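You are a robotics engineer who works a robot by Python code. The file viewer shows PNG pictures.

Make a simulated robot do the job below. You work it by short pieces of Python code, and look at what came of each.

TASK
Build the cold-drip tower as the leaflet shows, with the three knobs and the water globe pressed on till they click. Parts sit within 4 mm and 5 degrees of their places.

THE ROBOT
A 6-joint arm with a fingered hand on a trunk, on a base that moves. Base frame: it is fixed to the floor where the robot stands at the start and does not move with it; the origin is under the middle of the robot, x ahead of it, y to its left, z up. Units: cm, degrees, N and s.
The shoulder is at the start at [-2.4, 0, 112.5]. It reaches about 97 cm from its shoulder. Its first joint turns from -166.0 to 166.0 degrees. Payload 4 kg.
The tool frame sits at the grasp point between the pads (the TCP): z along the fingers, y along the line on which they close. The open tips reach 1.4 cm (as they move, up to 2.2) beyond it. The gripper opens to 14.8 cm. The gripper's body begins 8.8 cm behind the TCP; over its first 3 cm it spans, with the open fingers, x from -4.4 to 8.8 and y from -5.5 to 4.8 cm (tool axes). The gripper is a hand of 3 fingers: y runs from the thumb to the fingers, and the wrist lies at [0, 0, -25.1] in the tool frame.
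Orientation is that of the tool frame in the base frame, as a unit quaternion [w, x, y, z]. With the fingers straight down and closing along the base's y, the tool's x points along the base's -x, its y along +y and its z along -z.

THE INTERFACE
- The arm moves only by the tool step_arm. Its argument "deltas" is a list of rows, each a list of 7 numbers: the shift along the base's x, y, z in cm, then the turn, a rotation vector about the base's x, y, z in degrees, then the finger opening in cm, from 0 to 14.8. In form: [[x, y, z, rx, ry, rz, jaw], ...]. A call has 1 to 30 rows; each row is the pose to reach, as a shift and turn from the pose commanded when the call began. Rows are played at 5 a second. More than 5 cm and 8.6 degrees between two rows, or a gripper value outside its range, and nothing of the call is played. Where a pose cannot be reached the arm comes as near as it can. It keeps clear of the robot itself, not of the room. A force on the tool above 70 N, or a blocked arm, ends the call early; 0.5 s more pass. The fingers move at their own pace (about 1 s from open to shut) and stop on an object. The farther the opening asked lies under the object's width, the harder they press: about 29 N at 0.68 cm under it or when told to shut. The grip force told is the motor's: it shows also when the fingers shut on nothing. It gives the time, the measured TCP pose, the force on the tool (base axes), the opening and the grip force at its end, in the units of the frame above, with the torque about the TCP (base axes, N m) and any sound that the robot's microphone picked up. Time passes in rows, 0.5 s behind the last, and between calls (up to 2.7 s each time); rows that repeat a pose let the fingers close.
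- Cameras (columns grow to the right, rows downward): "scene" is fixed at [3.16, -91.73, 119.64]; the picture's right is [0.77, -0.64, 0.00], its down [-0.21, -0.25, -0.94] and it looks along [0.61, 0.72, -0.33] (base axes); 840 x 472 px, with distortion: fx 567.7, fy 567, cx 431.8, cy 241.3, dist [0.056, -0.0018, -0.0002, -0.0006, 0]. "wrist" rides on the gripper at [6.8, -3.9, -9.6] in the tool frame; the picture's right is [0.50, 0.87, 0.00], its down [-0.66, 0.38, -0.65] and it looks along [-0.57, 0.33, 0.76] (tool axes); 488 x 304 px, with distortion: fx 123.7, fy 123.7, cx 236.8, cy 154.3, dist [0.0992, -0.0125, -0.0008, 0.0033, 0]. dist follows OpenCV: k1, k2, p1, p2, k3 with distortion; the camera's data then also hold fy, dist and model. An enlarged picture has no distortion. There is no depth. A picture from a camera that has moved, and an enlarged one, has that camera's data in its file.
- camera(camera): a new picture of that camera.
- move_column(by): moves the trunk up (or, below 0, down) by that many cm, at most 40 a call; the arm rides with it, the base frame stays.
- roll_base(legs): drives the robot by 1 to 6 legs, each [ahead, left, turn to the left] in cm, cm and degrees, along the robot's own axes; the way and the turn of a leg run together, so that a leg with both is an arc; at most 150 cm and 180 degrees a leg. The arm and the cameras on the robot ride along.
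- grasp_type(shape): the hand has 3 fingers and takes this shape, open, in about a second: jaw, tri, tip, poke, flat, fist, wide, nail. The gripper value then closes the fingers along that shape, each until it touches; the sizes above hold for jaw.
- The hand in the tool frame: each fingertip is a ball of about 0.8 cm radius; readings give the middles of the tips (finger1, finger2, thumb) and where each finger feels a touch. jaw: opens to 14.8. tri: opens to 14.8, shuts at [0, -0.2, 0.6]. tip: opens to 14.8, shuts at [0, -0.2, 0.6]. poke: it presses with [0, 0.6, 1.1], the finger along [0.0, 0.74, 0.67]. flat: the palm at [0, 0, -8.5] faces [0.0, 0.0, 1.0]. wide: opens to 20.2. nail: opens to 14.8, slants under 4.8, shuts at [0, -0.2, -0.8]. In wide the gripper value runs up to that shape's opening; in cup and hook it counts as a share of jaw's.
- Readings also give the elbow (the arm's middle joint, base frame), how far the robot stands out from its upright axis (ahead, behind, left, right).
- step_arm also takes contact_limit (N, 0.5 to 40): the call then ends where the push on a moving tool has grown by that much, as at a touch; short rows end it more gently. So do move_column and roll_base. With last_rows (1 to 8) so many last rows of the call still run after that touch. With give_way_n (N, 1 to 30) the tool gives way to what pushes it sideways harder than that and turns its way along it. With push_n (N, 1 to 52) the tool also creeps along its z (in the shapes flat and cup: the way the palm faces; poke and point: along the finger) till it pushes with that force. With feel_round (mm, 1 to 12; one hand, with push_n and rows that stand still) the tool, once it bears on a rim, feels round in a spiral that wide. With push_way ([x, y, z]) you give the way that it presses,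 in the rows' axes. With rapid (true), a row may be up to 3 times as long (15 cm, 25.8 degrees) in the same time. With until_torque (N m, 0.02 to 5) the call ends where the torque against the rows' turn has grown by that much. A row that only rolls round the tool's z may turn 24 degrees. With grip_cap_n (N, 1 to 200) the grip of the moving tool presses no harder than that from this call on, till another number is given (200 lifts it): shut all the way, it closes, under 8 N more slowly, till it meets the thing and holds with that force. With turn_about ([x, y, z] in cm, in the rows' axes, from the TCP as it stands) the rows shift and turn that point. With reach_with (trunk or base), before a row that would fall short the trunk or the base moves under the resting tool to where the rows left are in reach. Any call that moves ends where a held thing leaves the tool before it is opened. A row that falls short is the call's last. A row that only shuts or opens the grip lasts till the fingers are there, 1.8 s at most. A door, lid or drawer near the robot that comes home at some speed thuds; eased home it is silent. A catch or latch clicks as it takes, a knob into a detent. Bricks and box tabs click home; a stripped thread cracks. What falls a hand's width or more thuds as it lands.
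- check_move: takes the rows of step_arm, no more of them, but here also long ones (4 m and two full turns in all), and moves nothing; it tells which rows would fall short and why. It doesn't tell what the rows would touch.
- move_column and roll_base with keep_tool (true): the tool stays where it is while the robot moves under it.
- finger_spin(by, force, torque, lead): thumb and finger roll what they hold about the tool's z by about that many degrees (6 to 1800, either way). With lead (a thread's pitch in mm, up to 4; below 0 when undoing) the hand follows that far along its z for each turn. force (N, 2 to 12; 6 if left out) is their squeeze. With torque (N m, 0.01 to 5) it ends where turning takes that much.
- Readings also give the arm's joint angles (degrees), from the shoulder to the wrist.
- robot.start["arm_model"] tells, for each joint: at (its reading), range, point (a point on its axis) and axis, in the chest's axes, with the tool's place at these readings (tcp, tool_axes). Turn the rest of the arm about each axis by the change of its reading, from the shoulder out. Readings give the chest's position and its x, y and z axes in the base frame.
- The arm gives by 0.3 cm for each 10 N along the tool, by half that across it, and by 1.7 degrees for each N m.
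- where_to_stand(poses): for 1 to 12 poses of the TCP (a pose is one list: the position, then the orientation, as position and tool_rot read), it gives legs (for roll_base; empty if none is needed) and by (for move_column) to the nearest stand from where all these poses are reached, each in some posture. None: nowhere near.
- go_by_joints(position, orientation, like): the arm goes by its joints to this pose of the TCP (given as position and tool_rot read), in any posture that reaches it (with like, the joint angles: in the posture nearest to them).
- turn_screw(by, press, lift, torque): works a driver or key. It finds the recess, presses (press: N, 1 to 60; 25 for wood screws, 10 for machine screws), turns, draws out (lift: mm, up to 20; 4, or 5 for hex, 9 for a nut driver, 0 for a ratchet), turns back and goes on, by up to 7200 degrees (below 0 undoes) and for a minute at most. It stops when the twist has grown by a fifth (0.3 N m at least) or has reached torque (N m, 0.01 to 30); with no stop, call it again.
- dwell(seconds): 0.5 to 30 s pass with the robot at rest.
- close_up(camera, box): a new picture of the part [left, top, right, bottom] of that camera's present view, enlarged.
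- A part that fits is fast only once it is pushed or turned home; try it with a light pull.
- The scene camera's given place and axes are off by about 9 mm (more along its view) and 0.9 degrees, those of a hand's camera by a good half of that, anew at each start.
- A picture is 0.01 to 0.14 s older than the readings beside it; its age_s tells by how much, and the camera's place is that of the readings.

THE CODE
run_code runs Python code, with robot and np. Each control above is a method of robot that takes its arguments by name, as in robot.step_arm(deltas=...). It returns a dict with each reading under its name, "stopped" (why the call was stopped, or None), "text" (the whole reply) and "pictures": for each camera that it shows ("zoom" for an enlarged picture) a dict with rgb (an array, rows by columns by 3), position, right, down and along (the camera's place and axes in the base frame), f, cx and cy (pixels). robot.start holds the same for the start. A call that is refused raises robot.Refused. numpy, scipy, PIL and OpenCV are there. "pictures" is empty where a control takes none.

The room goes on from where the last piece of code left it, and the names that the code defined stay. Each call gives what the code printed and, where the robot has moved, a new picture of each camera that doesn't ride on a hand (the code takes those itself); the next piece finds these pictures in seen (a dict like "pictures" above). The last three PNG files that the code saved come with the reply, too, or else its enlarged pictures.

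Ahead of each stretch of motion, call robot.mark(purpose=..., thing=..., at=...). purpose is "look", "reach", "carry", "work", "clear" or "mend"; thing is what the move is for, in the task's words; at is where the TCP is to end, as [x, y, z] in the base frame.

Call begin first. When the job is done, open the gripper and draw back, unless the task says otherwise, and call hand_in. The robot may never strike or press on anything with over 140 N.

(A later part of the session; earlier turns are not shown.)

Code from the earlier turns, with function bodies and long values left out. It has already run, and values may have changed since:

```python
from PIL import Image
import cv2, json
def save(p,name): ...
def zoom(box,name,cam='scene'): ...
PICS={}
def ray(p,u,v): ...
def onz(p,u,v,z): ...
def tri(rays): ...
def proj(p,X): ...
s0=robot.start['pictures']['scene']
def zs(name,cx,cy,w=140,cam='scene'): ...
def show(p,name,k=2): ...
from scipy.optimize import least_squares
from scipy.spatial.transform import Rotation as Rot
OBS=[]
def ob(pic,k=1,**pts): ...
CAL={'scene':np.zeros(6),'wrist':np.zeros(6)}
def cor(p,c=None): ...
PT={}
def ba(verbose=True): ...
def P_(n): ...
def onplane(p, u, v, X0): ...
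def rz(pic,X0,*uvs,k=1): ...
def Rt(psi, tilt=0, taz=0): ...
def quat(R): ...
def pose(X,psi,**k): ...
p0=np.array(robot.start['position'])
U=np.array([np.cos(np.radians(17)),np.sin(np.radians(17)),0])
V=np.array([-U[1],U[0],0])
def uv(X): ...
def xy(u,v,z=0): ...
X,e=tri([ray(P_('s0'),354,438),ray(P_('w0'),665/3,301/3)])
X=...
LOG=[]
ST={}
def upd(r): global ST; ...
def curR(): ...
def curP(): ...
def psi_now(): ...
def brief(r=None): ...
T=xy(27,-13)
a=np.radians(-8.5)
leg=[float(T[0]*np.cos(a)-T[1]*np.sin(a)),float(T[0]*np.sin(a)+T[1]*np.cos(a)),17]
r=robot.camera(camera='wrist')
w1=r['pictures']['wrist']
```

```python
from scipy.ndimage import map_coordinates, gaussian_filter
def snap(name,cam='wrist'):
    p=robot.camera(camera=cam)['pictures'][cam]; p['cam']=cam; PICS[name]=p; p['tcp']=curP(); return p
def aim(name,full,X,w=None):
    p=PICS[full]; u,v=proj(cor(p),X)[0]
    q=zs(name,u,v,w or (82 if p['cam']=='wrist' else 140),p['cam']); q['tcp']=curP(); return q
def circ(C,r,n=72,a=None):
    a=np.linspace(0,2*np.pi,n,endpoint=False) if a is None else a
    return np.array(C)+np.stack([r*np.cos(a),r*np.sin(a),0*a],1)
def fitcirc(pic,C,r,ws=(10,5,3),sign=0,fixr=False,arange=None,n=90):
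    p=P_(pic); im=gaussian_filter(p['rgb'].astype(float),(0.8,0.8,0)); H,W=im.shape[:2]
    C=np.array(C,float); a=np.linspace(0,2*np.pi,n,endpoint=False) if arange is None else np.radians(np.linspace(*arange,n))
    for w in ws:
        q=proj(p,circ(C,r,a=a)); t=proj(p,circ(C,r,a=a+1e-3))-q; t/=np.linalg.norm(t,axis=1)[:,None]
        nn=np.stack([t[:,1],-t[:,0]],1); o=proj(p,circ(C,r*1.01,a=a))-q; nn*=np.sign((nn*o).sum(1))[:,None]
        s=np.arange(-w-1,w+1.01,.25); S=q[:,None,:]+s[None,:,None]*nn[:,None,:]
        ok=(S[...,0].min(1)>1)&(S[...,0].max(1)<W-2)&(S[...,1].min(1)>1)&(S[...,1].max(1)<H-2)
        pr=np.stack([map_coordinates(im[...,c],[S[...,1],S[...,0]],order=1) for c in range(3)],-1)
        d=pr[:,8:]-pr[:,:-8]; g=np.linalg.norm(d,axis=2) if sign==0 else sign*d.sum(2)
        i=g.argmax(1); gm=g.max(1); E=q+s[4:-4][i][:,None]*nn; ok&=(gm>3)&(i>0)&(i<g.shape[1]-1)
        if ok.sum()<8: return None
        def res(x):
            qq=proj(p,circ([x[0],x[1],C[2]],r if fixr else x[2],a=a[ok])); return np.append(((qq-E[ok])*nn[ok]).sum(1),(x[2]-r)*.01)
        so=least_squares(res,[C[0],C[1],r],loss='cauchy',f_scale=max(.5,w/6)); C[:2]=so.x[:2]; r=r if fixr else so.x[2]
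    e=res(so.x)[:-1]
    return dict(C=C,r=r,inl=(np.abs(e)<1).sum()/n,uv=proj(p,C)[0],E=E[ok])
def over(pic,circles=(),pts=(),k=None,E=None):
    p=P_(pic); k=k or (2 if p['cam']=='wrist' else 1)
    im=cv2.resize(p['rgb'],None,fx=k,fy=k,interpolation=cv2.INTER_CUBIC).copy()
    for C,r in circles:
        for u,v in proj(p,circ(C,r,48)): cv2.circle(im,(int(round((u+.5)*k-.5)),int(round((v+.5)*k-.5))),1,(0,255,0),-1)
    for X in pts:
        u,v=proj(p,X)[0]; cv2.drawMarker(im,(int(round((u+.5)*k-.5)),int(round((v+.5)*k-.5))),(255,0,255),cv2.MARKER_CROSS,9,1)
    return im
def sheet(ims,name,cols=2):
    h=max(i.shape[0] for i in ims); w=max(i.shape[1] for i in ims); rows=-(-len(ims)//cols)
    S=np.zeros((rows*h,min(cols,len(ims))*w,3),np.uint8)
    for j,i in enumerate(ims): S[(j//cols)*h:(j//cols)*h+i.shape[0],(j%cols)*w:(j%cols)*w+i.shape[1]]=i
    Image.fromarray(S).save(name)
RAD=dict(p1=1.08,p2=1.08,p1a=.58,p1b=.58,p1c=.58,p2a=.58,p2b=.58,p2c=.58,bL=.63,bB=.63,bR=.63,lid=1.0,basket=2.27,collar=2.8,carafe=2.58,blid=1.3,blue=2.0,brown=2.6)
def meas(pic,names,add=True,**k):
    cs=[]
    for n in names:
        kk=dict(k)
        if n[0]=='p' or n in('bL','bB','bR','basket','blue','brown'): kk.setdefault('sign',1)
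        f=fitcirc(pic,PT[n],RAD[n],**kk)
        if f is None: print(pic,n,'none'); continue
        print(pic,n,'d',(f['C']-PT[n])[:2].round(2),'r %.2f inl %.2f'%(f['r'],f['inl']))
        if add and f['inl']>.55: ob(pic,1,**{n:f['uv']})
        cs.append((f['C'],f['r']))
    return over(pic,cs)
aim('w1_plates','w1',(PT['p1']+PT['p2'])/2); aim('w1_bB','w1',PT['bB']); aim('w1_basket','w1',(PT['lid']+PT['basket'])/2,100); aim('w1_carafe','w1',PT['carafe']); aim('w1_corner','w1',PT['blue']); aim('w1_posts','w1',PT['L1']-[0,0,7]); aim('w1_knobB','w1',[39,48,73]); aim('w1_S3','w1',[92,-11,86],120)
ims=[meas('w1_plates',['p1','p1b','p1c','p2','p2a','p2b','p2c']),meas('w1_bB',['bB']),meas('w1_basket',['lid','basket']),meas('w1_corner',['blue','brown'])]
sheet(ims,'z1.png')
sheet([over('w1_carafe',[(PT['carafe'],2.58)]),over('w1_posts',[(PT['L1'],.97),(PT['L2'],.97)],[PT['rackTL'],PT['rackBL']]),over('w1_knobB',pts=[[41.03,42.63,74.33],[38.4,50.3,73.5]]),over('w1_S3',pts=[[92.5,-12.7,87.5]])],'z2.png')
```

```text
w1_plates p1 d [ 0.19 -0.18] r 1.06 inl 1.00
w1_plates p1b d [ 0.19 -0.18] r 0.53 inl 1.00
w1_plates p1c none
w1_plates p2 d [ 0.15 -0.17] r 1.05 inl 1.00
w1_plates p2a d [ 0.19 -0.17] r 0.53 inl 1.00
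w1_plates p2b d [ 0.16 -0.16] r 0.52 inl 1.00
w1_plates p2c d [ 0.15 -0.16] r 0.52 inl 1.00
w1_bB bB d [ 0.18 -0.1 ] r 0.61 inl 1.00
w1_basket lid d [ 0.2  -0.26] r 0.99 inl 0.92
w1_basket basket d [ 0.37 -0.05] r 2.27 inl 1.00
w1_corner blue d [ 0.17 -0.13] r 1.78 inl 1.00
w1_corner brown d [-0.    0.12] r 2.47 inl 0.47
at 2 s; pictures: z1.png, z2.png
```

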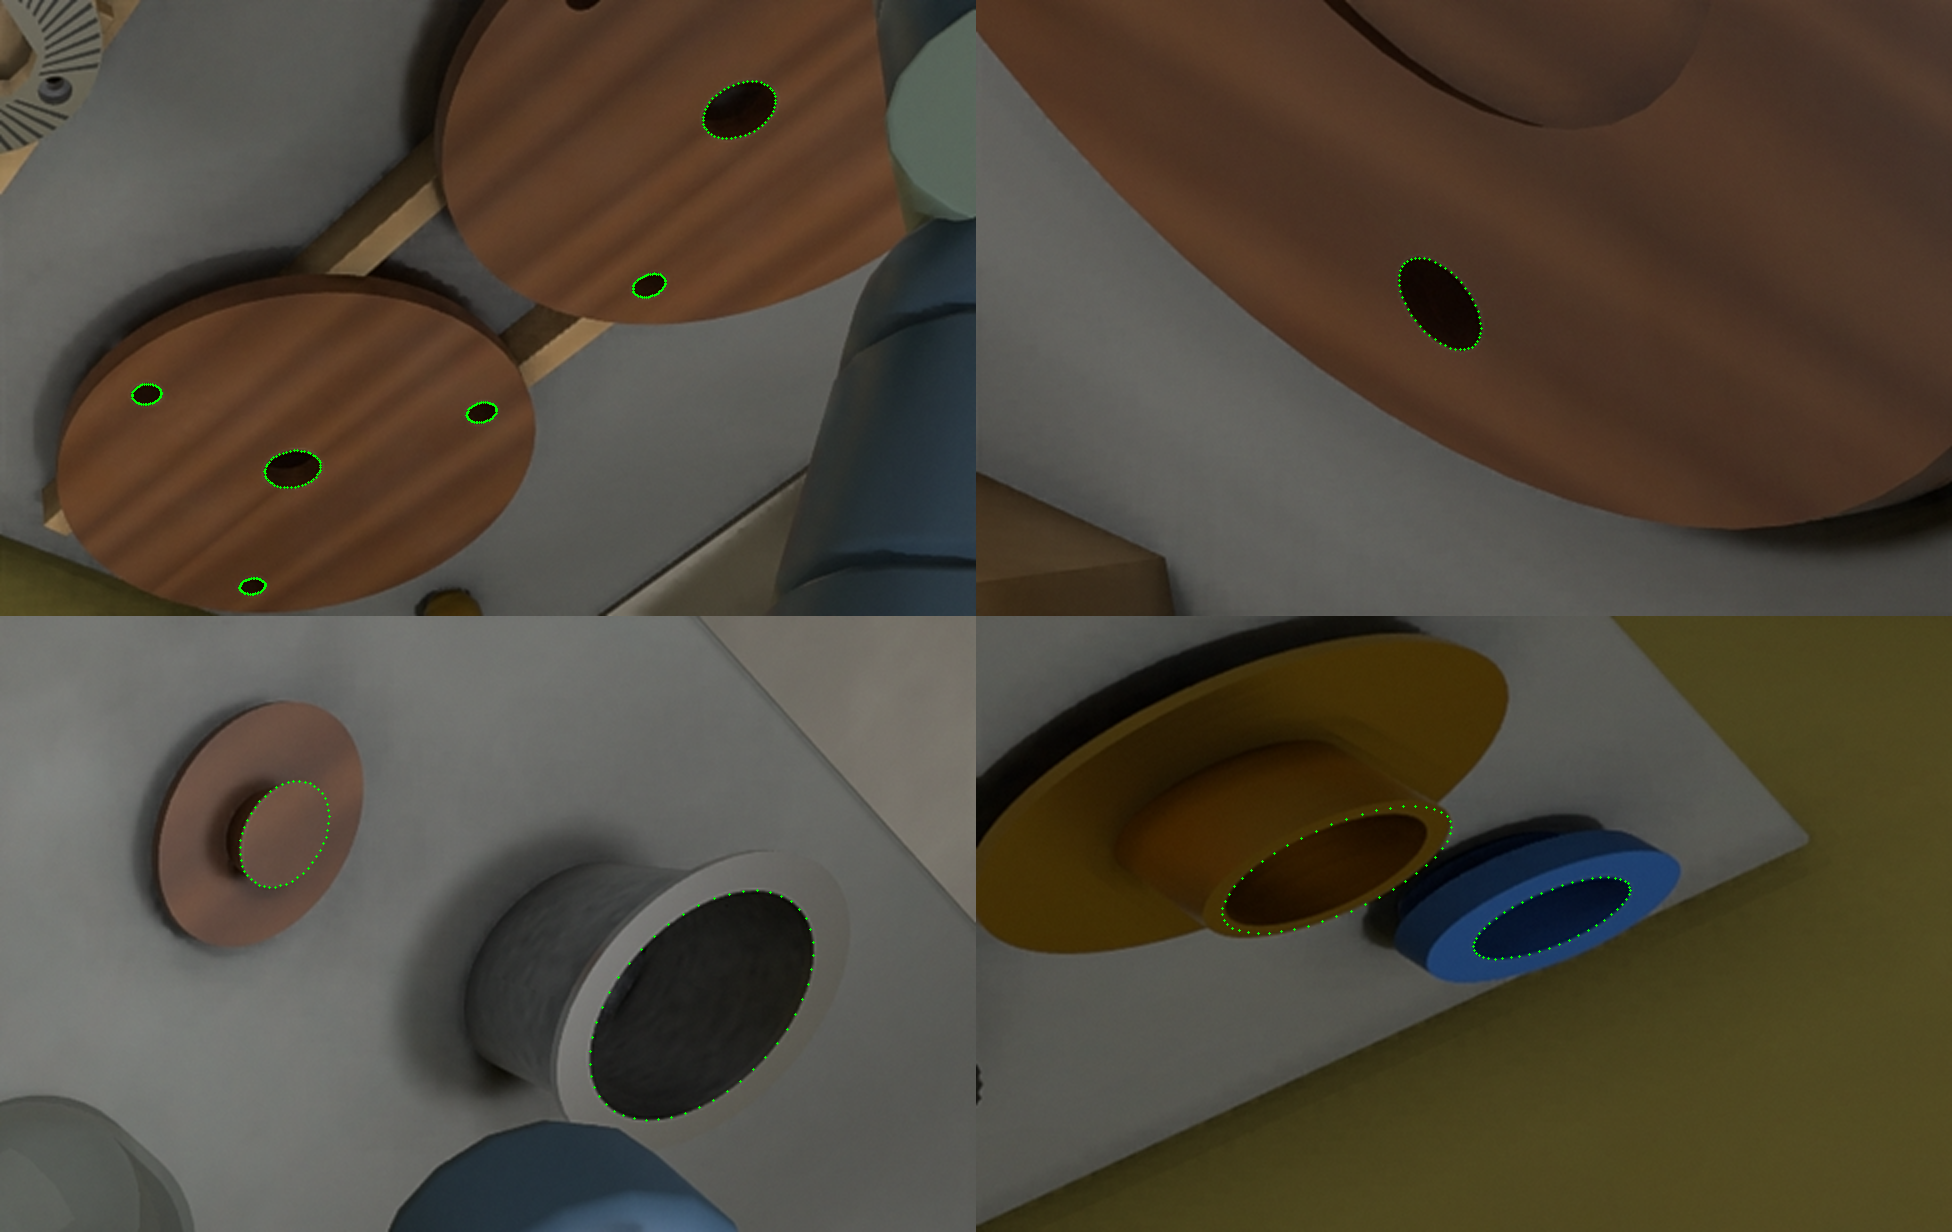

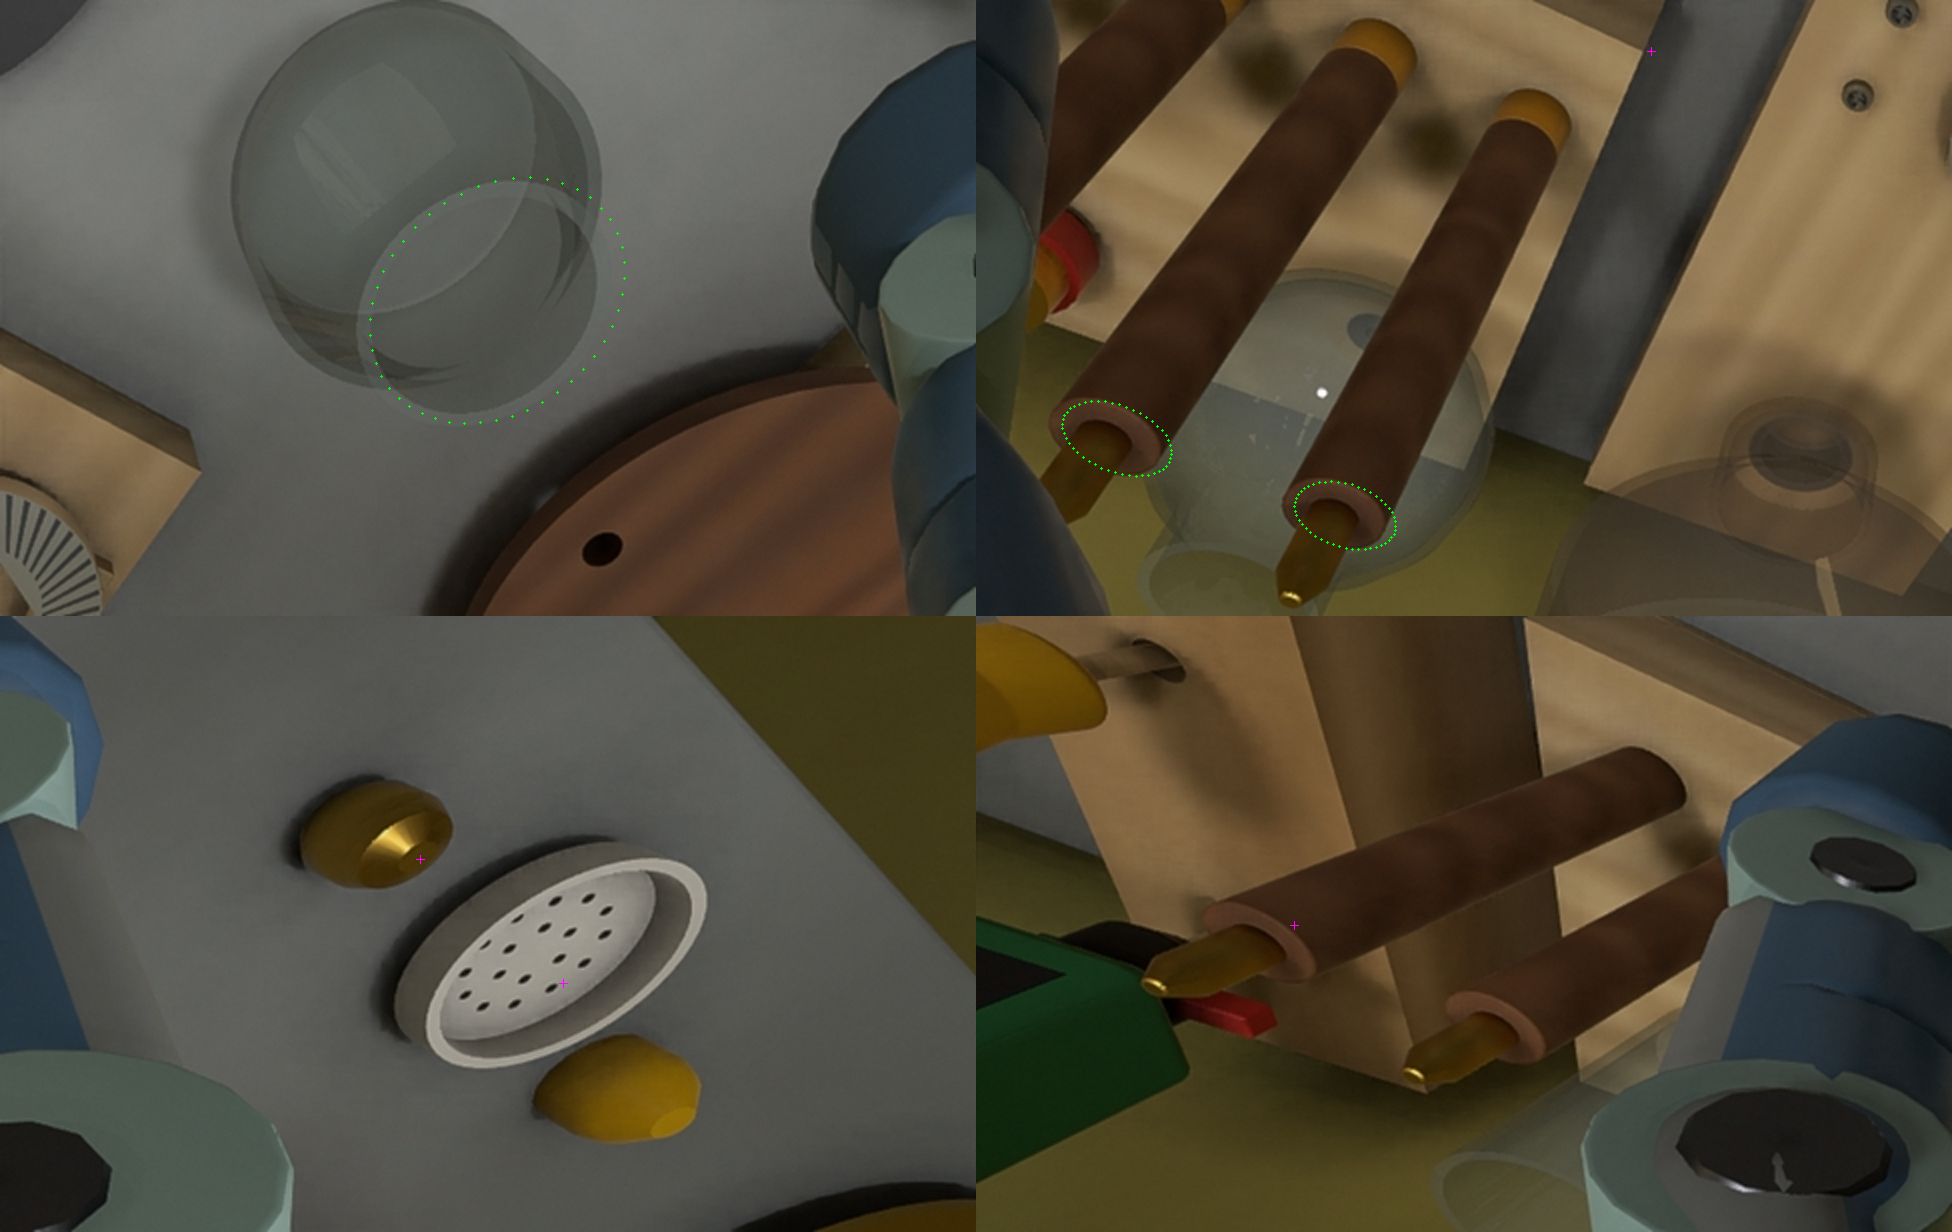

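```python
ob('w1_posts',2,L1=(1335-976,514),L2=(1107-976,436),L1t=(1291-976,599),rackTL=(1643-976,51))
ob('w1_knobB',2,knobB=(414,857-616),strainer=(566,962-616),yellow=(673,1122-616))
ob('s_knobs',1,knobB=(561,271),strainer=(433,255.5),yellow=(350,199))
ob('w1_S3',2,S3=(1261-976,941-616),S2=(1496-976,1026-616),S3t=(1154-976,987-616),S2t=(1415-976,1076-616))
ob('s_posttop',1,S1=(445.5,245),S2=(554,262.5),S3=(667.5,281.5),L3=(342,150.5),L1t=(150,64.5),S2t=(557,200.5),S3t=(671,217.5))
ob('w1_carafe',2,carafe=(484,298),p1c=(602,549.5))
ob('w1_corner',2,tcorner=(1810-976,839-616))
SAMEZ=[['p1','p1a','p1b','p1c','p2','p2a','p2b','p2c'],['bL','bB','bR'],['L1','L2','L3'],['S1','S2','S3'],['knobA','knobB','knobC'],['tcorner','rackBL']]
VERT=[('rackTL','rackBL')]
SH={}
def stn(k): return k.split('_')[0] if PICS[k]['cam']=='wrist' else None
def cor(p,c=None,sh=None):
    c=CAL[p['cam']] if c is None else c
    R=np.array([p['right'],p['down'],p['along']]).T
    Uu,_,Vt=np.linalg.svd(R); R=Uu@Vt
    R2=R@Rot.from_rotvec(np.radians(c[3:])).as_matrix()
    q=dict(p); q['position']=np.array(p['position'])+R@c[:3]
    if sh is not None:
        q['position']=q['position']+sh[:3]; R2=Rot.from_rotvec(np.radians(sh[3:])).as_matrix()@R2
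    q['right'],q['down'],q['along']=R2.T
    return q
def P_(n): return cor(PICS[n],sh=SH.get(stn(n)))
from scipy.sparse import lil_matrix
EXTRA=[]
def ba(verbose=True,ssh=(.06,.04)):
    names=sorted(set(o[1] for o in OBS)); sts=sorted(set(stn(o[0]) for o in OBS)-{None})
    for n in names:
        if n not in PT:
            rs=[ray(P_(o[0]),o[2],o[3]) for o in OBS if o[1]==n]
            PT[n]=tri(rs)[0] if len(rs)>1 else rs[0][0]+rs[0][1]*(80-rs[0][0][2])/rs[0][1][2]
    N=12+3*len(names)
    x0=np.concatenate([CAL['scene'],CAL['wrist']]+[PT[n] for n in names]+[SH.get(s,np.zeros(6)) for s in sts])
    bypic={}
    for i,o in enumerate(OBS): bypic.setdefault(o[0],[]).append(i)
    idx={n:i for i,n in enumerate(names)}; ouv=np.array([o[2:4] for o in OBS]); oi=np.array([idx[o[1]] for o in OBS])
    def res(x):
        c={'scene':x[:6],'wrist':x[6:12]}; PP=x[12:N].reshape(-1,3); P={n:PP[i] for i,n in enumerate(names)}; sh={s:x[N+6*i:N+6*i+6] for i,s in enumerate(sts)}
        r=np.zeros((len(OBS),2))
        for k,ii in bypic.items(): r[ii]=proj(cor(PICS[k],c[PICS[k]['cam']],sh.get(stn(k))),PP[oi[ii]])-ouv[ii]
        r=list(r.ravel()/.7)
        r+=list(x[:6]/[.45,.45,.7,.5,.5,.5])+list(x[6:12]/[.3,.3,.3,.3,.3,.3])
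        for s in sts: r+=list(sh[s]/([ssh[0]]*3+[ssh[1]]*3))
        for g in SAMEZ:
            for n in g[1:]: r.append((P[n][2]-P[g[0]][2])/.03)
        for a,b in VERT: r+=list((P[a]-P[b])[:2]/.03)
        for f in EXTRA: r+=list(np.atleast_1d(f(P)))
        return np.array(r)
    s=least_squares(res,x0,loss='soft_l1',f_scale=2,max_nfev=15)
    x=s.x; CAL['scene']=x[:6]; CAL['wrist']=x[6:12]
    cov=np.linalg.pinv(s.jac.T@s.jac); sd=np.sqrt(np.diag(cov))
    for i,n in enumerate(names):
        PT[n]=x[12+3*i:15+3*i]
        if verbose is True or (verbose and n in verbose): print(n,PT[n].round(2),sd[12+3*i:15+3*i].round(2))
    for i,t in enumerate(sts): SH[t]=x[N+6*i:N+6*i+6]
    r=res(x)[:2*len(OBS)].reshape(-1,2)*.7
    print('CAL',CAL['scene'].round(2),CAL['wrist'].round(2),sd[:12].round(2)); print('rms %.2f'%np.sqrt((r**2).mean()),[(o[0],o[1],e.round(1)) for o,e in zip(OBS,r) if np.abs(e).max()>2])
    print({k:v.round(2).tolist() for k,v in SH.items()})
ba()
for k in ['w1','w1_plates','w1_S3']: print(PICS[k]['position'])
```

```text
L1 [87.68  9.27 91.02] [0.5  0.43 0.48]
L1t [87.68  9.22 93.32] [0.5  0.43 0.47]
L2 [88.89  5.12 91.05] [0.51 0.42 0.48]
L3 [112.29  24.7   84.26] [112.88 120.97  35.89]
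S1 [88.11 -6.78 88.63] [3.43 3.48 0.78]
S2 [92.73 -7.71 88.09] [0.53 0.43 0.48]
S2t [92.81 -7.67 90.34] [0.53 0.43 0.48]
S3 [ 94.08 -12.04  88.05] [0.53 0.44 0.48]
S3t [ 94.1  -12.04  90.36] [0.53 0.44 0.48]
bB [ 81.72 -15.41  74.14] [0.48 0.42 0.51]
bL [ 69.4  -12.64  74.14] [0.42 0.4  0.51]
bR [ 73.02 -24.69  74.16] [0.45 0.43 0.51]
basket [47.86 24.53 77.73] [0.34 0.42 0.5 ]
blid [66.11  5.15 74.49] [0.4  0.4  0.51]
blue [28.76 86.39 73.46] [0.34 0.72 0.51]
brown [35.72 73.58 76.05] [0.33 0.68 0.51]
carafe [62.17 20.19 80.92] [0.38 0.42 0.49]
collar [ 57.39 -11.6   73.13] [0.38 0.39 0.51]
knobA [ 62.43 -30.8   73.94] [0.42 0.43 0.51]
knobB [42.35 43.71 73.94] [0.33 0.49 0.51]
knobC [83.05 58.42 73.97] [0.52 0.6  0.51]
leaf [ 72.02 -33.54  72.56] [0.45 0.45 0.51]
lid [52.6  15.84 74.43] [0.35 0.4  0.5 ]
p1 [62.02 39.27 74.47] [0.39 0.48 0.51]
p1a [55.14 41.5  74.46] [0.36 0.49 0.51]
p1b [67.42 44.14 74.47] [0.41 0.5  0.51]
p1c [63.53 32.2  74.46] [0.39 0.45 0.51]
p2 [81.75 43.5  74.48] [0.49 0.51 0.51]
p2a [74.83 45.73 74.48] [0.45 0.52 0.51]
p2b [87.16 48.36 74.49] [0.52 0.54 0.51]
p2c [83.26 36.41 74.48] [0.49 0.49 0.51]
rackBL [83.75 10.04 71.46] [0.48 0.42 0.52]
rackTL [83.76 10.05 75.47] [0.48 0.42 0.51]
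strainer [39.57 50.71 73.28] [0.32 0.52 0.51]
tcorner [21.04 91.45 71.44] [0.34 0.76 0.52]
yellow [38.51 57.83 74.09] [0.33 0.56 0.51]
CAL [ 0.4   0.63  1.01 -0.34 -0.05 -0.39] [ 0.27  0.98  0.73 -0.1  -0.38  0.38] [0.42 0.47 0.73 0.06 0.16 0.07 0.27 0.43 0.43 0.09 0.12 0.14]
rms 1.46 [('w0_carafe', 'basket', array([-0.3,  2.5])), ('s_posttop', 'S1', array([-0.1, 16.5])), ('s_posttop', 'L3', array([ 0. , -6.4]))]
{'w0': [-0.05, 0.07, -0.07, 0.04, 0.02, -0.02], 'w1': [0.31, -0.07, 0.03, -0.01, -0.03, 0.02]}
[ 60.94   2.53 112.43]
[ 60.94   2.53 112.43]
[ 60.94   2.53 112.43]
at 2 s; pictures: none, as the robot has not moved
```

```python
import inspect
OBS[:]=[o for o in OBS if o[1] not in ('S1','L3') and not(o[0]=='w0_carafe' and o[1]=='basket')]
SAMEZ=[['p1','p1a','p1b','p1c','p2','p2a','p2b','p2c'],['bL','bB','bR'],['L1','L2'],['S2','S3'],['knobA','knobB','knobC'],['tcorner','rackBL']]
SIG={'w0':[.4,.4,.08,.06,.06,.3]}
def ba(verbose=True,ssh=(.08,.06)):
    names=sorted(set(o[1] for o in OBS)); sts=sorted(set(stn(o[0]) for o in OBS)-{None})
    for n in names:
        if n not in PT:
            rs=[ray(P_(o[0]),o[2],o[3]) for o in OBS if o[1]==n]
            PT[n]=tri(rs)[0] if len(rs)>1 else rs[0][0]+rs[0][1]*(80-rs[0][0][2])/rs[0][1][2]
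    N=12+3*len(names)
    x0=np.concatenate([CAL['scene'],CAL['wrist']]+[PT[n] for n in names]+[SH.get(s,np.zeros(6)) for s in sts])
    bypic={}
    for i,o in enumerate(OBS): bypic.setdefault(o[0],[]).append(i)
    idx={n:i for i,n in enumerate(names)}; ouv=np.array([o[2:4] for o in OBS]); oi=np.array([idx[o[1]] for o in OBS])
    def res(x):
        c={'scene':x[:6],'wrist':x[6:12]}; PP=x[12:N].reshape(-1,3); P={n:PP[i] for i,n in enumerate(names)}; sh={s:x[N+6*i:N+6*i+6] for i,s in enumerate(sts)}
        r=np.zeros((len(OBS),2))
        for k,ii in bypic.items(): r[ii]=proj(cor(PICS[k],c[PICS[k]['cam']],sh.get(stn(k))),PP[oi[ii]])-ouv[ii]
        r=r.ravel()/.7; r=list(r/(1+(r/3)**2)**.25)
        r+=list(x[:6]/[.45,.45,.7,.5,.5,.5])+list(x[6:12]/[.3,.3,.3,.3,.3,.3])
        for s in sts: r+=list(sh[s]/SIG.get(s,[ssh[0]]*3+[ssh[1]]*3))
        for g in SAMEZ:
            for n in g[1:]: r.append((P[n][2]-P[g[0]][2])/.03)
        for a,b in VERT: r+=list((P[a]-P[b])[:2]/.03)
        for f in EXTRA: r+=list(np.atleast_1d(f(P)))
        return np.array(r)
    s=least_squares(res,x0,method='lm',max_nfev=12*len(x0))
    x=s.x; CAL['scene']=x[:6]; CAL['wrist']=x[6:12]
    cov=np.linalg.pinv(s.jac.T@s.jac); sd=np.sqrt(np.diag(cov))
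    for i,n in enumerate(names):
        PT[n]=x[12+3*i:15+3*i]
        if verbose is True or (verbose and n in verbose): print(n,PT[n].round(2),sd[12+3*i:15+3*i].round(2))
    for i,t in enumerate(sts): SH[t]=x[N+6*i:N+6*i+6]
    r=res(x)[:2*len(OBS)].reshape(-1,2)*.7
    print('CAL',CAL['scene'].round(2),CAL['wrist'].round(2),sd[:12].round(2)); print('rms %.2f'%np.sqrt((r**2).mean()),[(o[0],o[1],e.round(1)) for o,e in zip(OBS,r) if np.abs(e).max()>2])
    print({k:v.round(2).tolist() for k,v in SH.items()}); print('hole circle %.3f'%(np.linalg.norm(PT['p2a']-PT['p2b'])/3**.5))
ba(['bB','carafe','collar','S3','tcorner','p1'])
print(LOG[0]['text'][:400])
```

```text
S3 [ 92.77 -12.79  88.19] [0.37 0.32 0.29]
bB [ 80.44 -16.16  74.45] [0.32 0.3  0.33]
carafe [60.99 19.19 81.22] [0.31 0.33 0.31]
collar [ 56.3  -12.37  73.51] [0.27 0.28 0.33]
p1 [60.8  38.22 74.73] [0.34 0.41 0.34]
tcorner [19.9  90.24 71.75] [0.48 0.68 0.35]
CAL [ 0.32  0.39  0.33 -0.55 -0.21 -0.32] [ 0.14  0.13 -0.12  0.04 -0.23  0.37] [0.36 0.29 0.61 0.06 0.18 0.07 0.27 0.27 0.27 0.1  0.13 0.15]
rms 0.30 []
{'w0': [0.1, -0.15, -0.02, 0.02, 0.0, 0.03], 'w1': [-0.01, 0.01, 0.03, -0.02, -0.01, -0.02]}
hole circle 7.202
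t: 0.0
position: [38.41, 1.81, 102.76]
tool_rot: [-0.001, 0.0, 1.0, 0.0]
contact_force: [-0.5, 0.1, 0.8]
moment: [-0.02, -0.01, 0.01]
grip_width: 14.77
grasp_force: 0.2
shape: jaw
fingertips: [[7.08, 4.05, 0.58], [-7.06, 4.18, 0.6], [-0.04, -8.26, 0.67]]
joint angles: [-2.6, 6.2, 0.0, 117.9, -0.5, 48.3, -87.1]
elbow: [10.38, 0.47, 147.86]
trunk travel left (down, up): [-27.5, 4.2]
robot x, y, head
at 2 s; pictures: none, as the robot has not moved
```

```python
JAW=[14.8]
def plan(wps,R=None,jaw=None,vmax=4.2,wmax=7.5,blend=6,rot_span=(0,1),jaw_span=(0,1),acc=1.2,vend=0.5,P0=None):
    P0=curP() if P0 is None else np.array(P0,float); pts=[P0]+[np.array(w,float) for w in wps]
    dense=[pts[0]]
    for i in range(1,len(pts)-1):
        a,b,c=pts[i-1:i+2]; la,lc=np.linalg.norm(a-b),np.linalg.norm(c-b)
        da=min(blend,la*(.5 if i>1 else .8)); dc=min(blend,lc*(.5 if i<len(pts)-2 else .8))
        A=b+(a-b)/la*da; C=b+(c-b)/lc*dc
        for t in np.linspace(0,1,12): dense.append((1-t)**2*A+2*t*(1-t)*b+t*t*C)
    dense.append(pts[-1]); dense=np.array(dense)
    s=np.concatenate([[0],np.cumsum(np.linalg.norm(np.diff(dense,axis=0),axis=1))]); L=max(s[-1],1e-6)
    if R is None: rv=np.zeros(3); dpsi=0; rest=np.zeros(3)
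    else:
        if np.isscalar(R): dpsi=R-PSI[0]; RT=Rt(R)
        else: RT=R[1]; dpsi=R[0]-PSI[0]
        rest=np.degrees((Rot.from_euler('z',-dpsi,degrees=True)*RT*curR().inv()).as_rotvec())
    ang=abs(dpsi)+np.linalg.norm(rest)
    v=min(vmax, wmax*L*(rot_span[1]-rot_span[0])/ang/1.3) if ang>1e-6 else vmax
    ss=[];x=0;vv=0; a_=acc*v/4.2 if v<4.2 else acc; a_=max(a_,min(v,.4)); ve=min(vend,v)
    while x<L-1e-6:
        vv=min(v,vv+a_,max(ve,np.sqrt(ve**2+2*a_*.6*max(L-x-vv,0)))); x=x+vv; ss.append(x)
    ss=np.array(ss)*L/ss[-1]
    rows=[]; j0=JAW[0]; j1=j0 if jaw is None else jaw
    def sm(f,sp):
        t=np.clip((f-sp[0])/(sp[1]-sp[0]),0,1); return .5*t+.5*(3*t*t-2*t**3)
    for x in ss:
        X=np.array([np.interp(x,s,dense[:,k]) for k in range(3)]); f=sm(x/L,rot_span)
        Rr=Rot.from_euler('z',dpsi*f,degrees=True)*Rot.from_rotvec(np.radians(rest*f))
        rows.append([*map(float,X-P0),*map(float,np.degrees(Rr.as_rotvec())),float(j0+(j1-j0)*sm(x/L,jaw_span))])
    return rows,dpsi
PSI=[psi_now()]
def sync():
    d=(psi_now()-PSI[0]+180)%360-180; PSI[0]+=d
def run(rows,dpsi=0,quiet=False,**k):
    assert len(rows)<=30,len(rows)
    r=upd(robot.step_arm(deltas=rows,**k)); JAW[0]=rows[-1][6] if not r['stopped'] else JAW[0]; PSI[0]+=dpsi; sync()
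    if not quiet: brief(r)
    return r
def go(wps,R=None,jaw=None,check=True,opts={},**k):
    rows,dpsi=plan(wps,R,jaw,**k)
    if check:
        c=robot.check_move(deltas=rows)
        if 'every row is in reach' not in c['text']: print('NOT MOVED',c['text']); raise RuntimeError('reach')
    return run(rows,dpsi,**opts)
def grip(w,cap=None,n=3,**k):
    if cap: k['grip_cap_n']=cap
    return run([[0,0,0,0,0,0,w]]*n,**k)
def tips():
    return curP()+curR().apply(np.array(ST['fingertips']))
def tipcirc():
    t=np.array(ST['fingertips']); A=np.c_[2*t[:,:2],np.ones(3)]; c=np.linalg.solve(A,(t[:,:2]**2).sum(1)); return c[:2].round(2),round(float(np.sqrt(c[2]+c[0]**2+c[1]**2)),2),t[:,2]
C=PT['carafe']
robot.mark(purpose='reach',thing='carafe',at=[float(C[0]),float(C[1]),80.6])
go([[C[0],C[1],95],[C[0],C[1],86]],17,8.5)
print(ST['fingertips'],tipcirc(),ST['joint angles'])
w=snap('w2'); print(curR().inv().apply(w['position']-curP())); show(w,'z1.png',3)
```

```text
t 4.4 P [60.6, 19.25, 86.12] psi 16.9 zax [0. 0.] F [-0.7, -0.4, 0.2] M [-0.01, 0.01, 0.0] w 8.46 gf 0.1 stopped None
   joints allow a turn about the tool's z of : [230.0, -110.0]
[[4.3, 2.48, 0.62], [-4.29, 2.57, 0.62], [-0.07, -5.06, 0.61]] (array([-0.02, -0.05]), 5.01, array([0.62, 0.62, 0.61])) [-19.5, 27.0, 0.0, 122.3, -6.3, 23.7, -64.8]
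[ 6.60347404 -3.98153621 -9.82      ]
at 4 s; pictures: scene, z1.png
```

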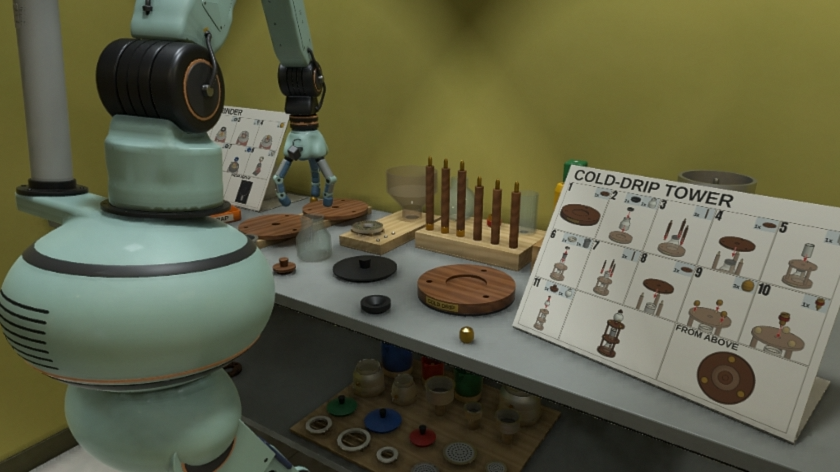

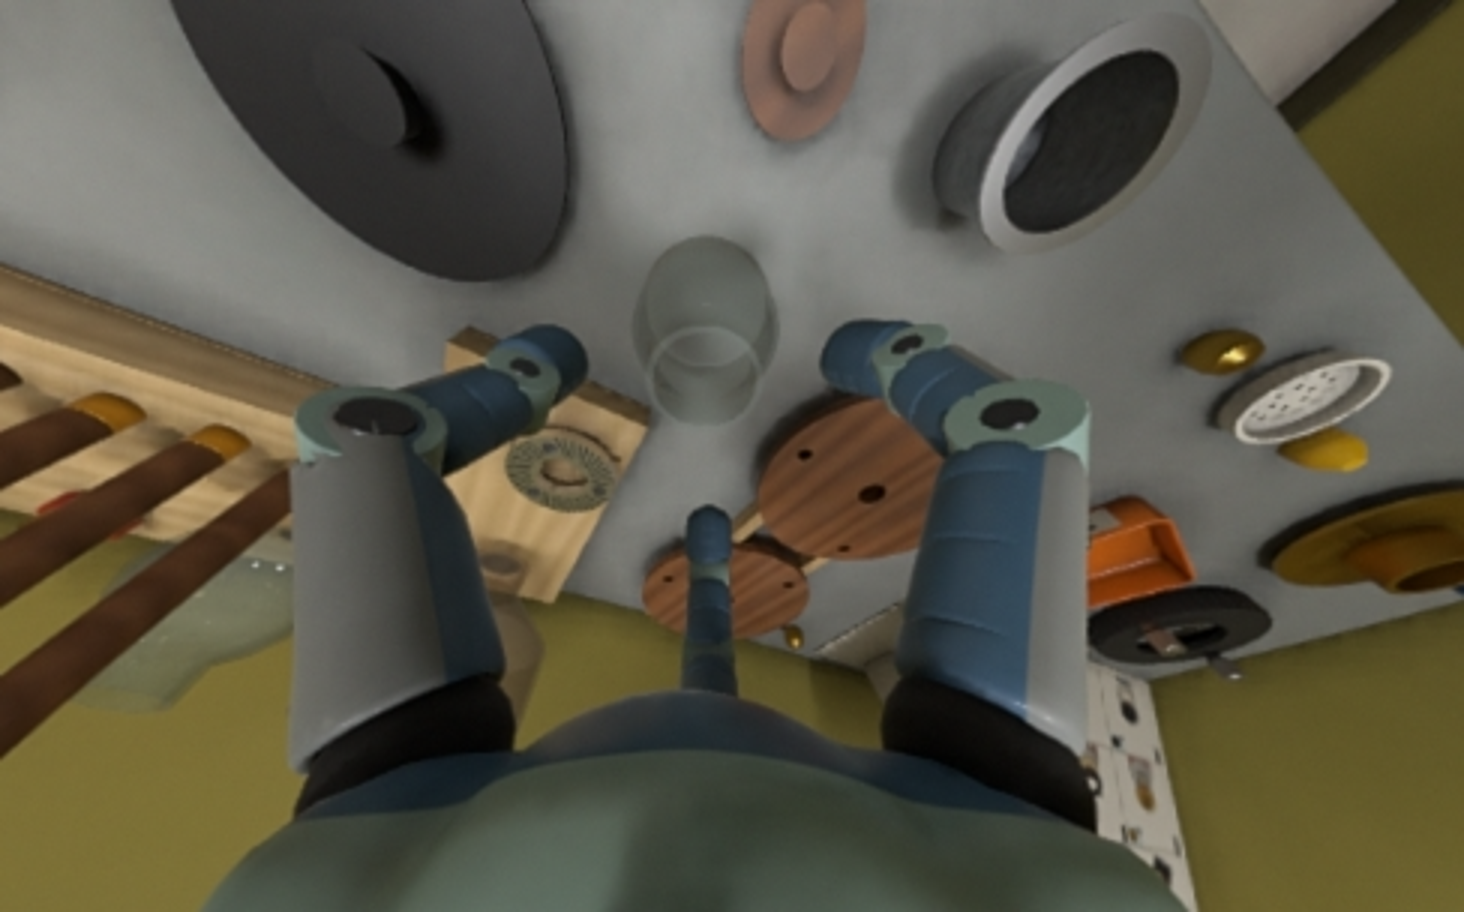

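```python
aim('w2_plates','w2',(PT['p1']+PT['p1c'])/2); aim('w2_p2','w2',PT['p2']); aim('w2_basket','w2',PT['basket'],130); aim('w2_lid','w2',PT['lid']); aim('w2_carafe','w2',PT['carafe']-[0,0,3],110); aim('w2_knobB','w2',PT['strainer'],100)
RAD['strainer']=2.6
ims=[meas('w2_plates',['p1','p1b','p1c']),meas('w2_p2',['p2a','p2c']),meas('w2_basket',['basket'],ws=(14,6,3)),meas('w2_lid',['lid'],ws=(14,6,3)),meas('w2_carafe',['carafe'],ws=(8,4,2),add=False),meas('w2_knobB',['strainer'],ws=(5,3),sign=1,add=False)]
sheet(ims,'z1.png')
PICS['s']=s0
aim('s_tmp','s0',curP()+[0,0,4],200); save(PICS['s_tmp'],'z2.png')
```

```text
w2_plates p1 d [0.14 0.1 ] r 1.07 inl 1.00
w2_plates p1b d [0.18 0.13] r 0.55 inl 0.54
w2_plates p1c d [0.13 0.06] r 0.54 inl 1.00
w2_p2 p2a d [0.24 0.15] r 0.54 inl 1.00
w2_p2 p2c d [0.25 0.08] r 0.54 inl 1.00
w2_basket basket d [0.07 0.03] r 2.29 inl 1.00
w2_lid lid d [0.08 0.01] r 1.00 inl 0.93
w2_carafe carafe d [0.1  0.08] r 2.44 inl 0.47
w2_knobB strainer d [0.17 0.25] r 2.69 inl 0.93
at 4 s; pictures: z1.png, z2.png
```

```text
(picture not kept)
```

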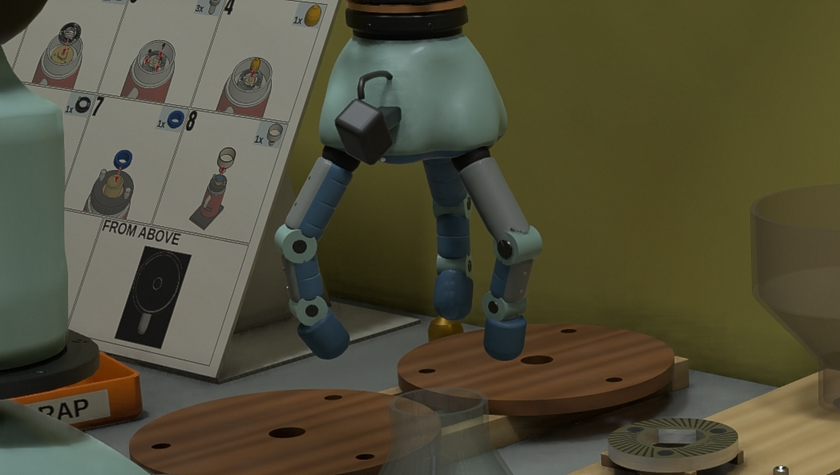

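```python
ob('w2_carafe',2,carafe=(486.5,1614-1232)); ob('w2_knobB',2,knobB=(1298-976,1423-1232),yellow=(1589-976,1750-1232))
ba(['bB','bL','bR','carafe','collar','S3','tcorner','p1'])
C=PT['carafe'].copy()
go([[C[0],C[1],C[2]-0.65]],17,7.0,vmax=2)
grip(4.0,cap=14)
print(ST['fingertips'],tipcirc())
```

```text
S3 [ 92.7  -12.83  88.22] [0.31 0.32 0.27]
bB [ 80.39 -16.19  74.5 ] [0.29 0.3  0.29]
bL [ 68.23 -13.41  74.51] [0.28 0.28 0.29]
bR [ 71.91 -25.3   74.51] [0.29 0.3  0.29]
carafe [60.95 19.1  81.24] [0.29 0.29 0.28]
collar [ 56.29 -12.41  73.57] [0.27 0.27 0.29]
p1 [60.82 38.1  74.77] [0.31 0.33 0.29]
tcorner [20.01 90.04 71.79] [0.43 0.48 0.29]
CAL [ 0.27  0.35  0.48 -0.56 -0.19 -0.31] [ 0.12  0.11 -0.14  0.12 -0.23  0.35] [0.35 0.27 0.47 0.06 0.17 0.07 0.26 0.26 0.27 0.09 0.12 0.14]
rms 0.40 [('w2_carafe', 'carafe', array([-0.9,  2.6]))]
{'w0': [0.17, -0.13, -0.0, 0.04, -0.02, -0.02], 'w1': [0.0, 0.01, 0.03, 0.02, -0.02, -0.06], 'w2': [-0.02, 0.0, -0.01, -0.07, 0.03, 0.05]}
hole circle 7.174
t 6.2 P [61.17, 19.1, 80.56] psi 16.9 zax [0. 0.] F [0.4, 0.5, -0.7] M [0.04, 0.01, 0.0] w 7.06 gf 0.1 stopped None
   joints allow a turn about the tool's z of : [230.0, -110.0]
t 7.6 P [61.17, 19.09, 80.52] psi 16.9 zax [0. 0.] F [0.7, -0.1, -0.4] M [0.0, -0.01, 0.0] w 4.97 gf 13.9 stopped None
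   mean force : [-0.13, 0.11, 0.19]
   touch : [[2.44, 1.11, 0.5], [-2.34, 1.32, 0.53], [-0.09, -2.38, 0.41]]
   joints allow a turn about the tool's z of : [230.0, -110.0]
[[2.83, 1.4, 0.59], [-2.81, 1.54, 0.5], [0.0, -2.96, 0.41]] (array([-0.02,  0.15]), 3.11, array([0.59, 0.5 , 0.41]))
at 8 s; pictures: scene
```

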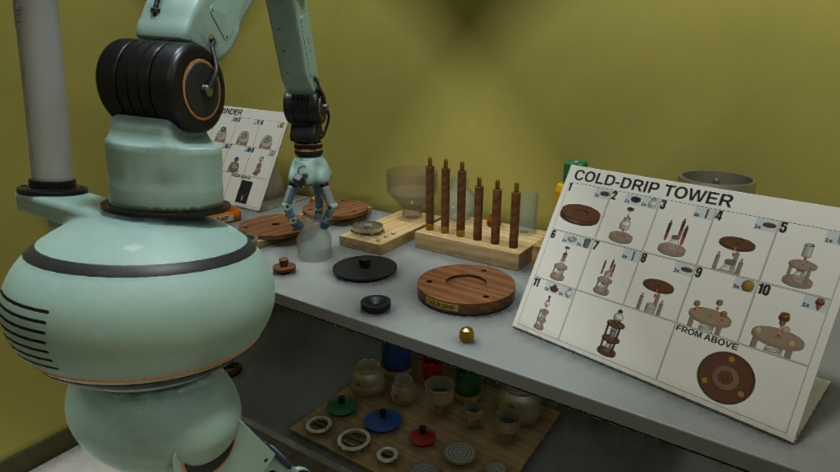

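```python
zg=curP()[2]-PT['tcorner'][2]; print('TCP above carafe bottom',zg)
B=(PT['bL']+PT['bB']+PT['bR'])/3
P=curP()
robot.mark(purpose='carry',thing='carafe',at=[float(B[0]),float(B[1]),float(B[2]-.55+zg)])
go([[P[0],P[1],88.5],[B[0],B[1],88.5],[B[0],B[1],B[2]+zg+1.0]],17,blend=4)
print(ST['fingertips'],tipcirc())
w=snap('w3'); print(curR().inv().apply(w['position']-curP())); show(w,'z1.png',3)
aim('s_t1','s0',B+[0,0,4],150); save(PICS['s_t1'],'z2.png')
aim('s_t2','s0',curP()+[0,0,3],150); save(PICS['s_t2'],'z3.png')
```

```text
TCP above carafe bottom 8.729458651696135
t 11.5 P [73.33, -18.24, 84.4] psi 16.9 zax [0. 0.] F [0.3, -0.2, -1.8] M [-0.03, 0.02, -0.01] w 4.94 gf 13.8 stopped None
   touch : [[2.38, 1.19, 0.51], [-2.34, 1.41, 0.49], [-0.16, -2.31, 0.38]]
   joints allow a turn about the tool's z of : [300.0, -40.0]
[[2.86, 1.46, 0.47], [-2.81, 1.54, 0.5], [-0.02, -2.78, 0.41]] (array([0.01, 0.3 ]), 3.08, array([0.47, 0.5 , 0.41]))
[ 6.56397951 -3.92037918 -9.67      ]
at 12 s; pictures: scene, z1.png, z2.png, z3.png
```

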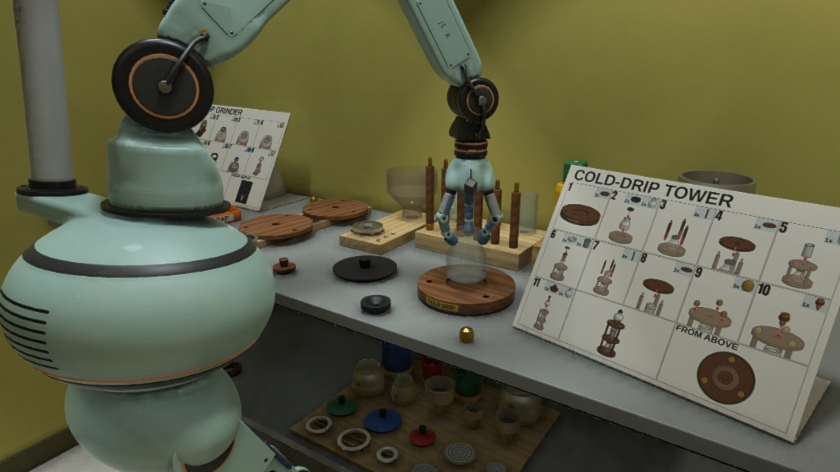

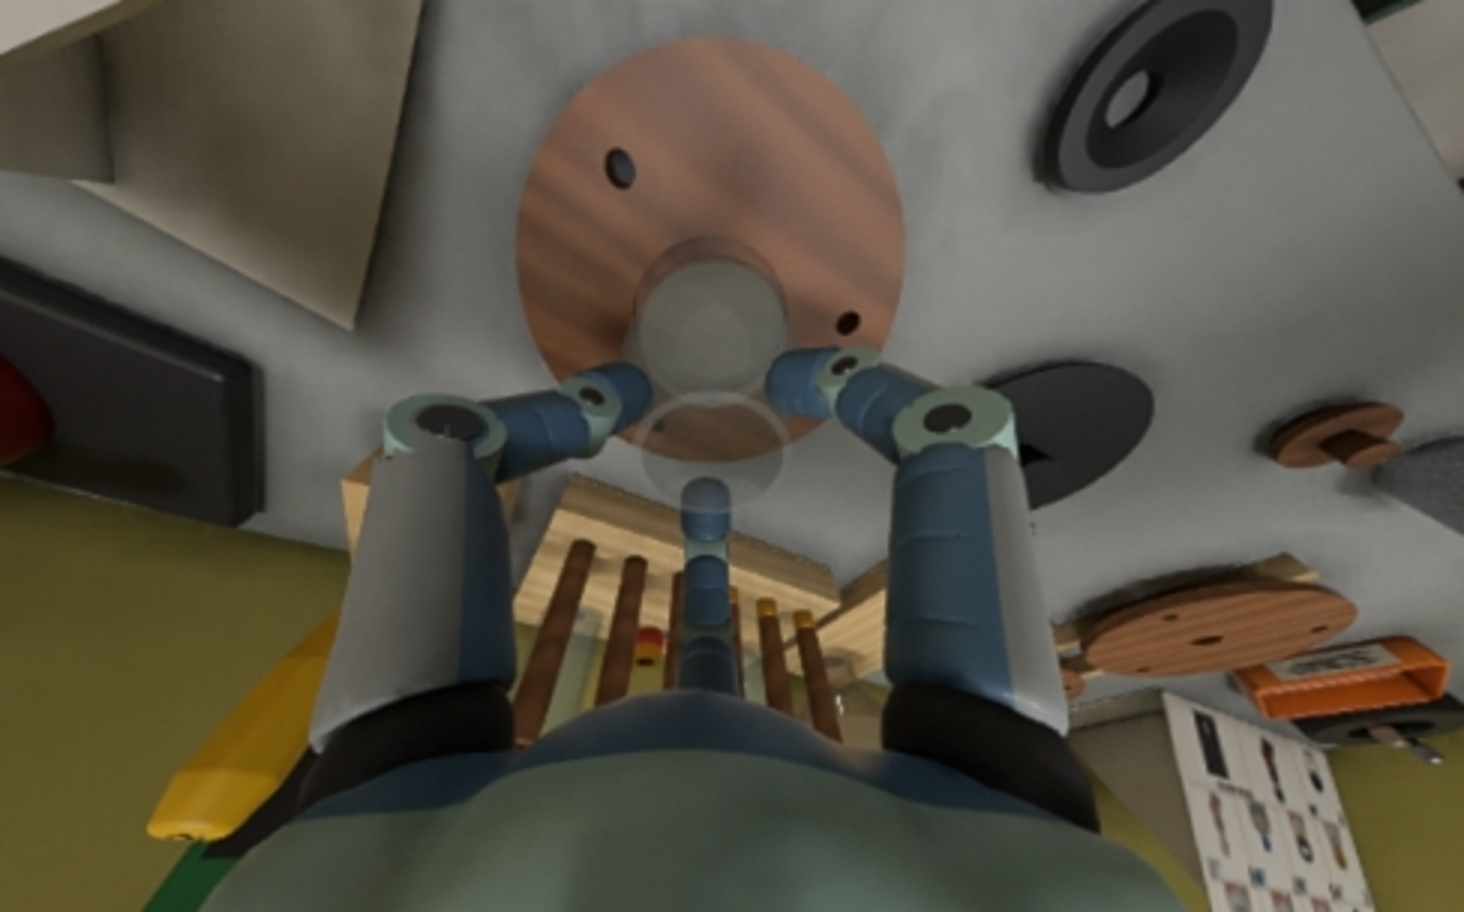

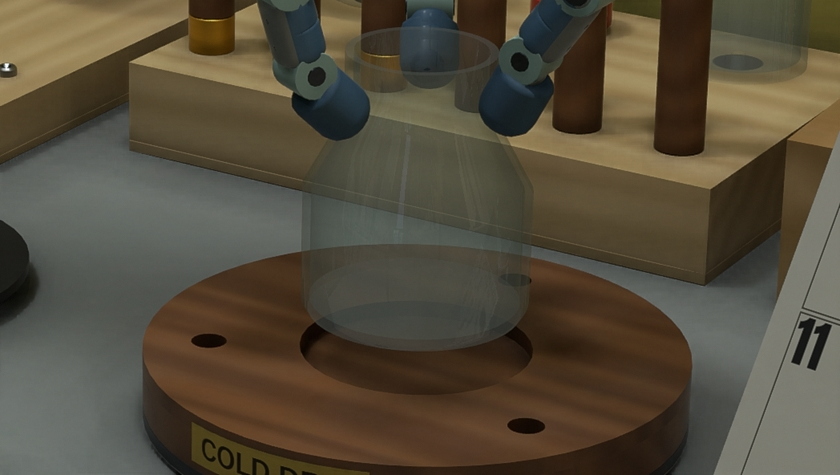

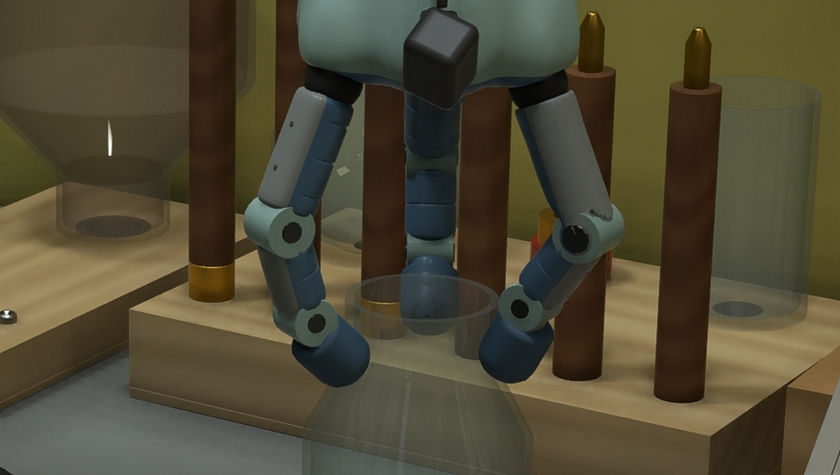

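```python
aim('w3_bR','w3',PT['bR']); aim('w3_bL','w3',PT['bL']); aim('w3_collar','w3',PT['collar'],130); aim('w3_car','w3',B+[0,0,2],100); aim('w3_p1','w3',PT['p1'],110); aim('w3_rack','w3',[95,-8,76])
ims=[meas('w3_bR',['bR']),meas('w3_bL',['bL']),meas('w3_collar',['collar'],add=False),meas('w3_p1',['p1','p1a','p1b','p1c'],ws=(5,3,2))]
sheet(ims,'z1.png')
ba(['bB','bL','bR','carafe','collar','S3','tcorner','p1'])
B=(PT['bL']+PT['bB']+PT['bR'])/3; print(B)
P=curP(); F=np.array([P[0],P[1],P[2]-zg]); T=F+[0,0,9.45]
sheet([over('w3_car',[(B,4.05),(F+[0,0,.3],3.92),(T,2.58)]),over('s_t1',[(B,4.05),(F+[0,0,.3],3.92),(T,2.58)]),over('w3_car'),over('w3_rack')],'z2.png')
```

```text
w3_bR bR d [-0.23 -0.1 ] r 0.62 inl 1.00
w3_bL bL d [-0.21 -0.15] r 0.61 inl 1.00
w3_collar collar d [-0.09 -0.17] r 2.77 inl 0.83
w3_p1 p1 d [-0.25 -0.63] r 1.04 inl 1.00
w3_p1 p1a d [-0.19 -0.66] r 0.51 inl 1.00
w3_p1 p1b d [-0.28 -0.7 ] r 0.52 inl 1.00
w3_p1 p1c d [-0.26 -0.56] r 0.51 inl 1.00
S3 [ 92.72 -13.04  88.18] [0.28 0.29 0.26]
bB [ 80.38 -16.36  74.46] [0.27 0.28 0.27]
bL [ 68.23 -13.53  74.46] [0.27 0.27 0.27]
bR [ 71.86 -25.45  74.47] [0.27 0.27 0.27]
carafe [61.05 19.03 81.21] [0.28 0.28 0.27]
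collar [ 56.28 -12.49  73.53] [0.26 0.27 0.27]
p1 [60.98 38.05 74.73] [0.3  0.3  0.27]
tcorner [20.32 90.2  71.75] [0.37 0.38 0.27]
CAL [ 0.01  0.4   0.31 -0.57 -0.01 -0.24] [ 0.01  0.13 -0.13  0.12 -0.37  0.54] [0.3  0.26 0.35 0.06 0.13 0.05 0.25 0.26 0.27 0.08 0.09 0.11]
rms 0.39 [('w2_carafe', 'carafe', array([-0.9,  2.7]))]
{'w0': [0.11, -0.04, -0.01, 0.02, -0.01, 0.01], 'w1': [-0.04, -0.02, 0.01, 0.0, -0.01, -0.04], 'w2': [-0.04, 0.01, -0.05, -0.07, 0.03, 0.06], 'w3': [0.07, 0.01, 0.06, 0.04, -0.01, -0.05]}
hole circle 7.177
[ 73.49077636 -18.44794164  74.46443168]
at 12 s; pictures: z1.png, z2.png
```

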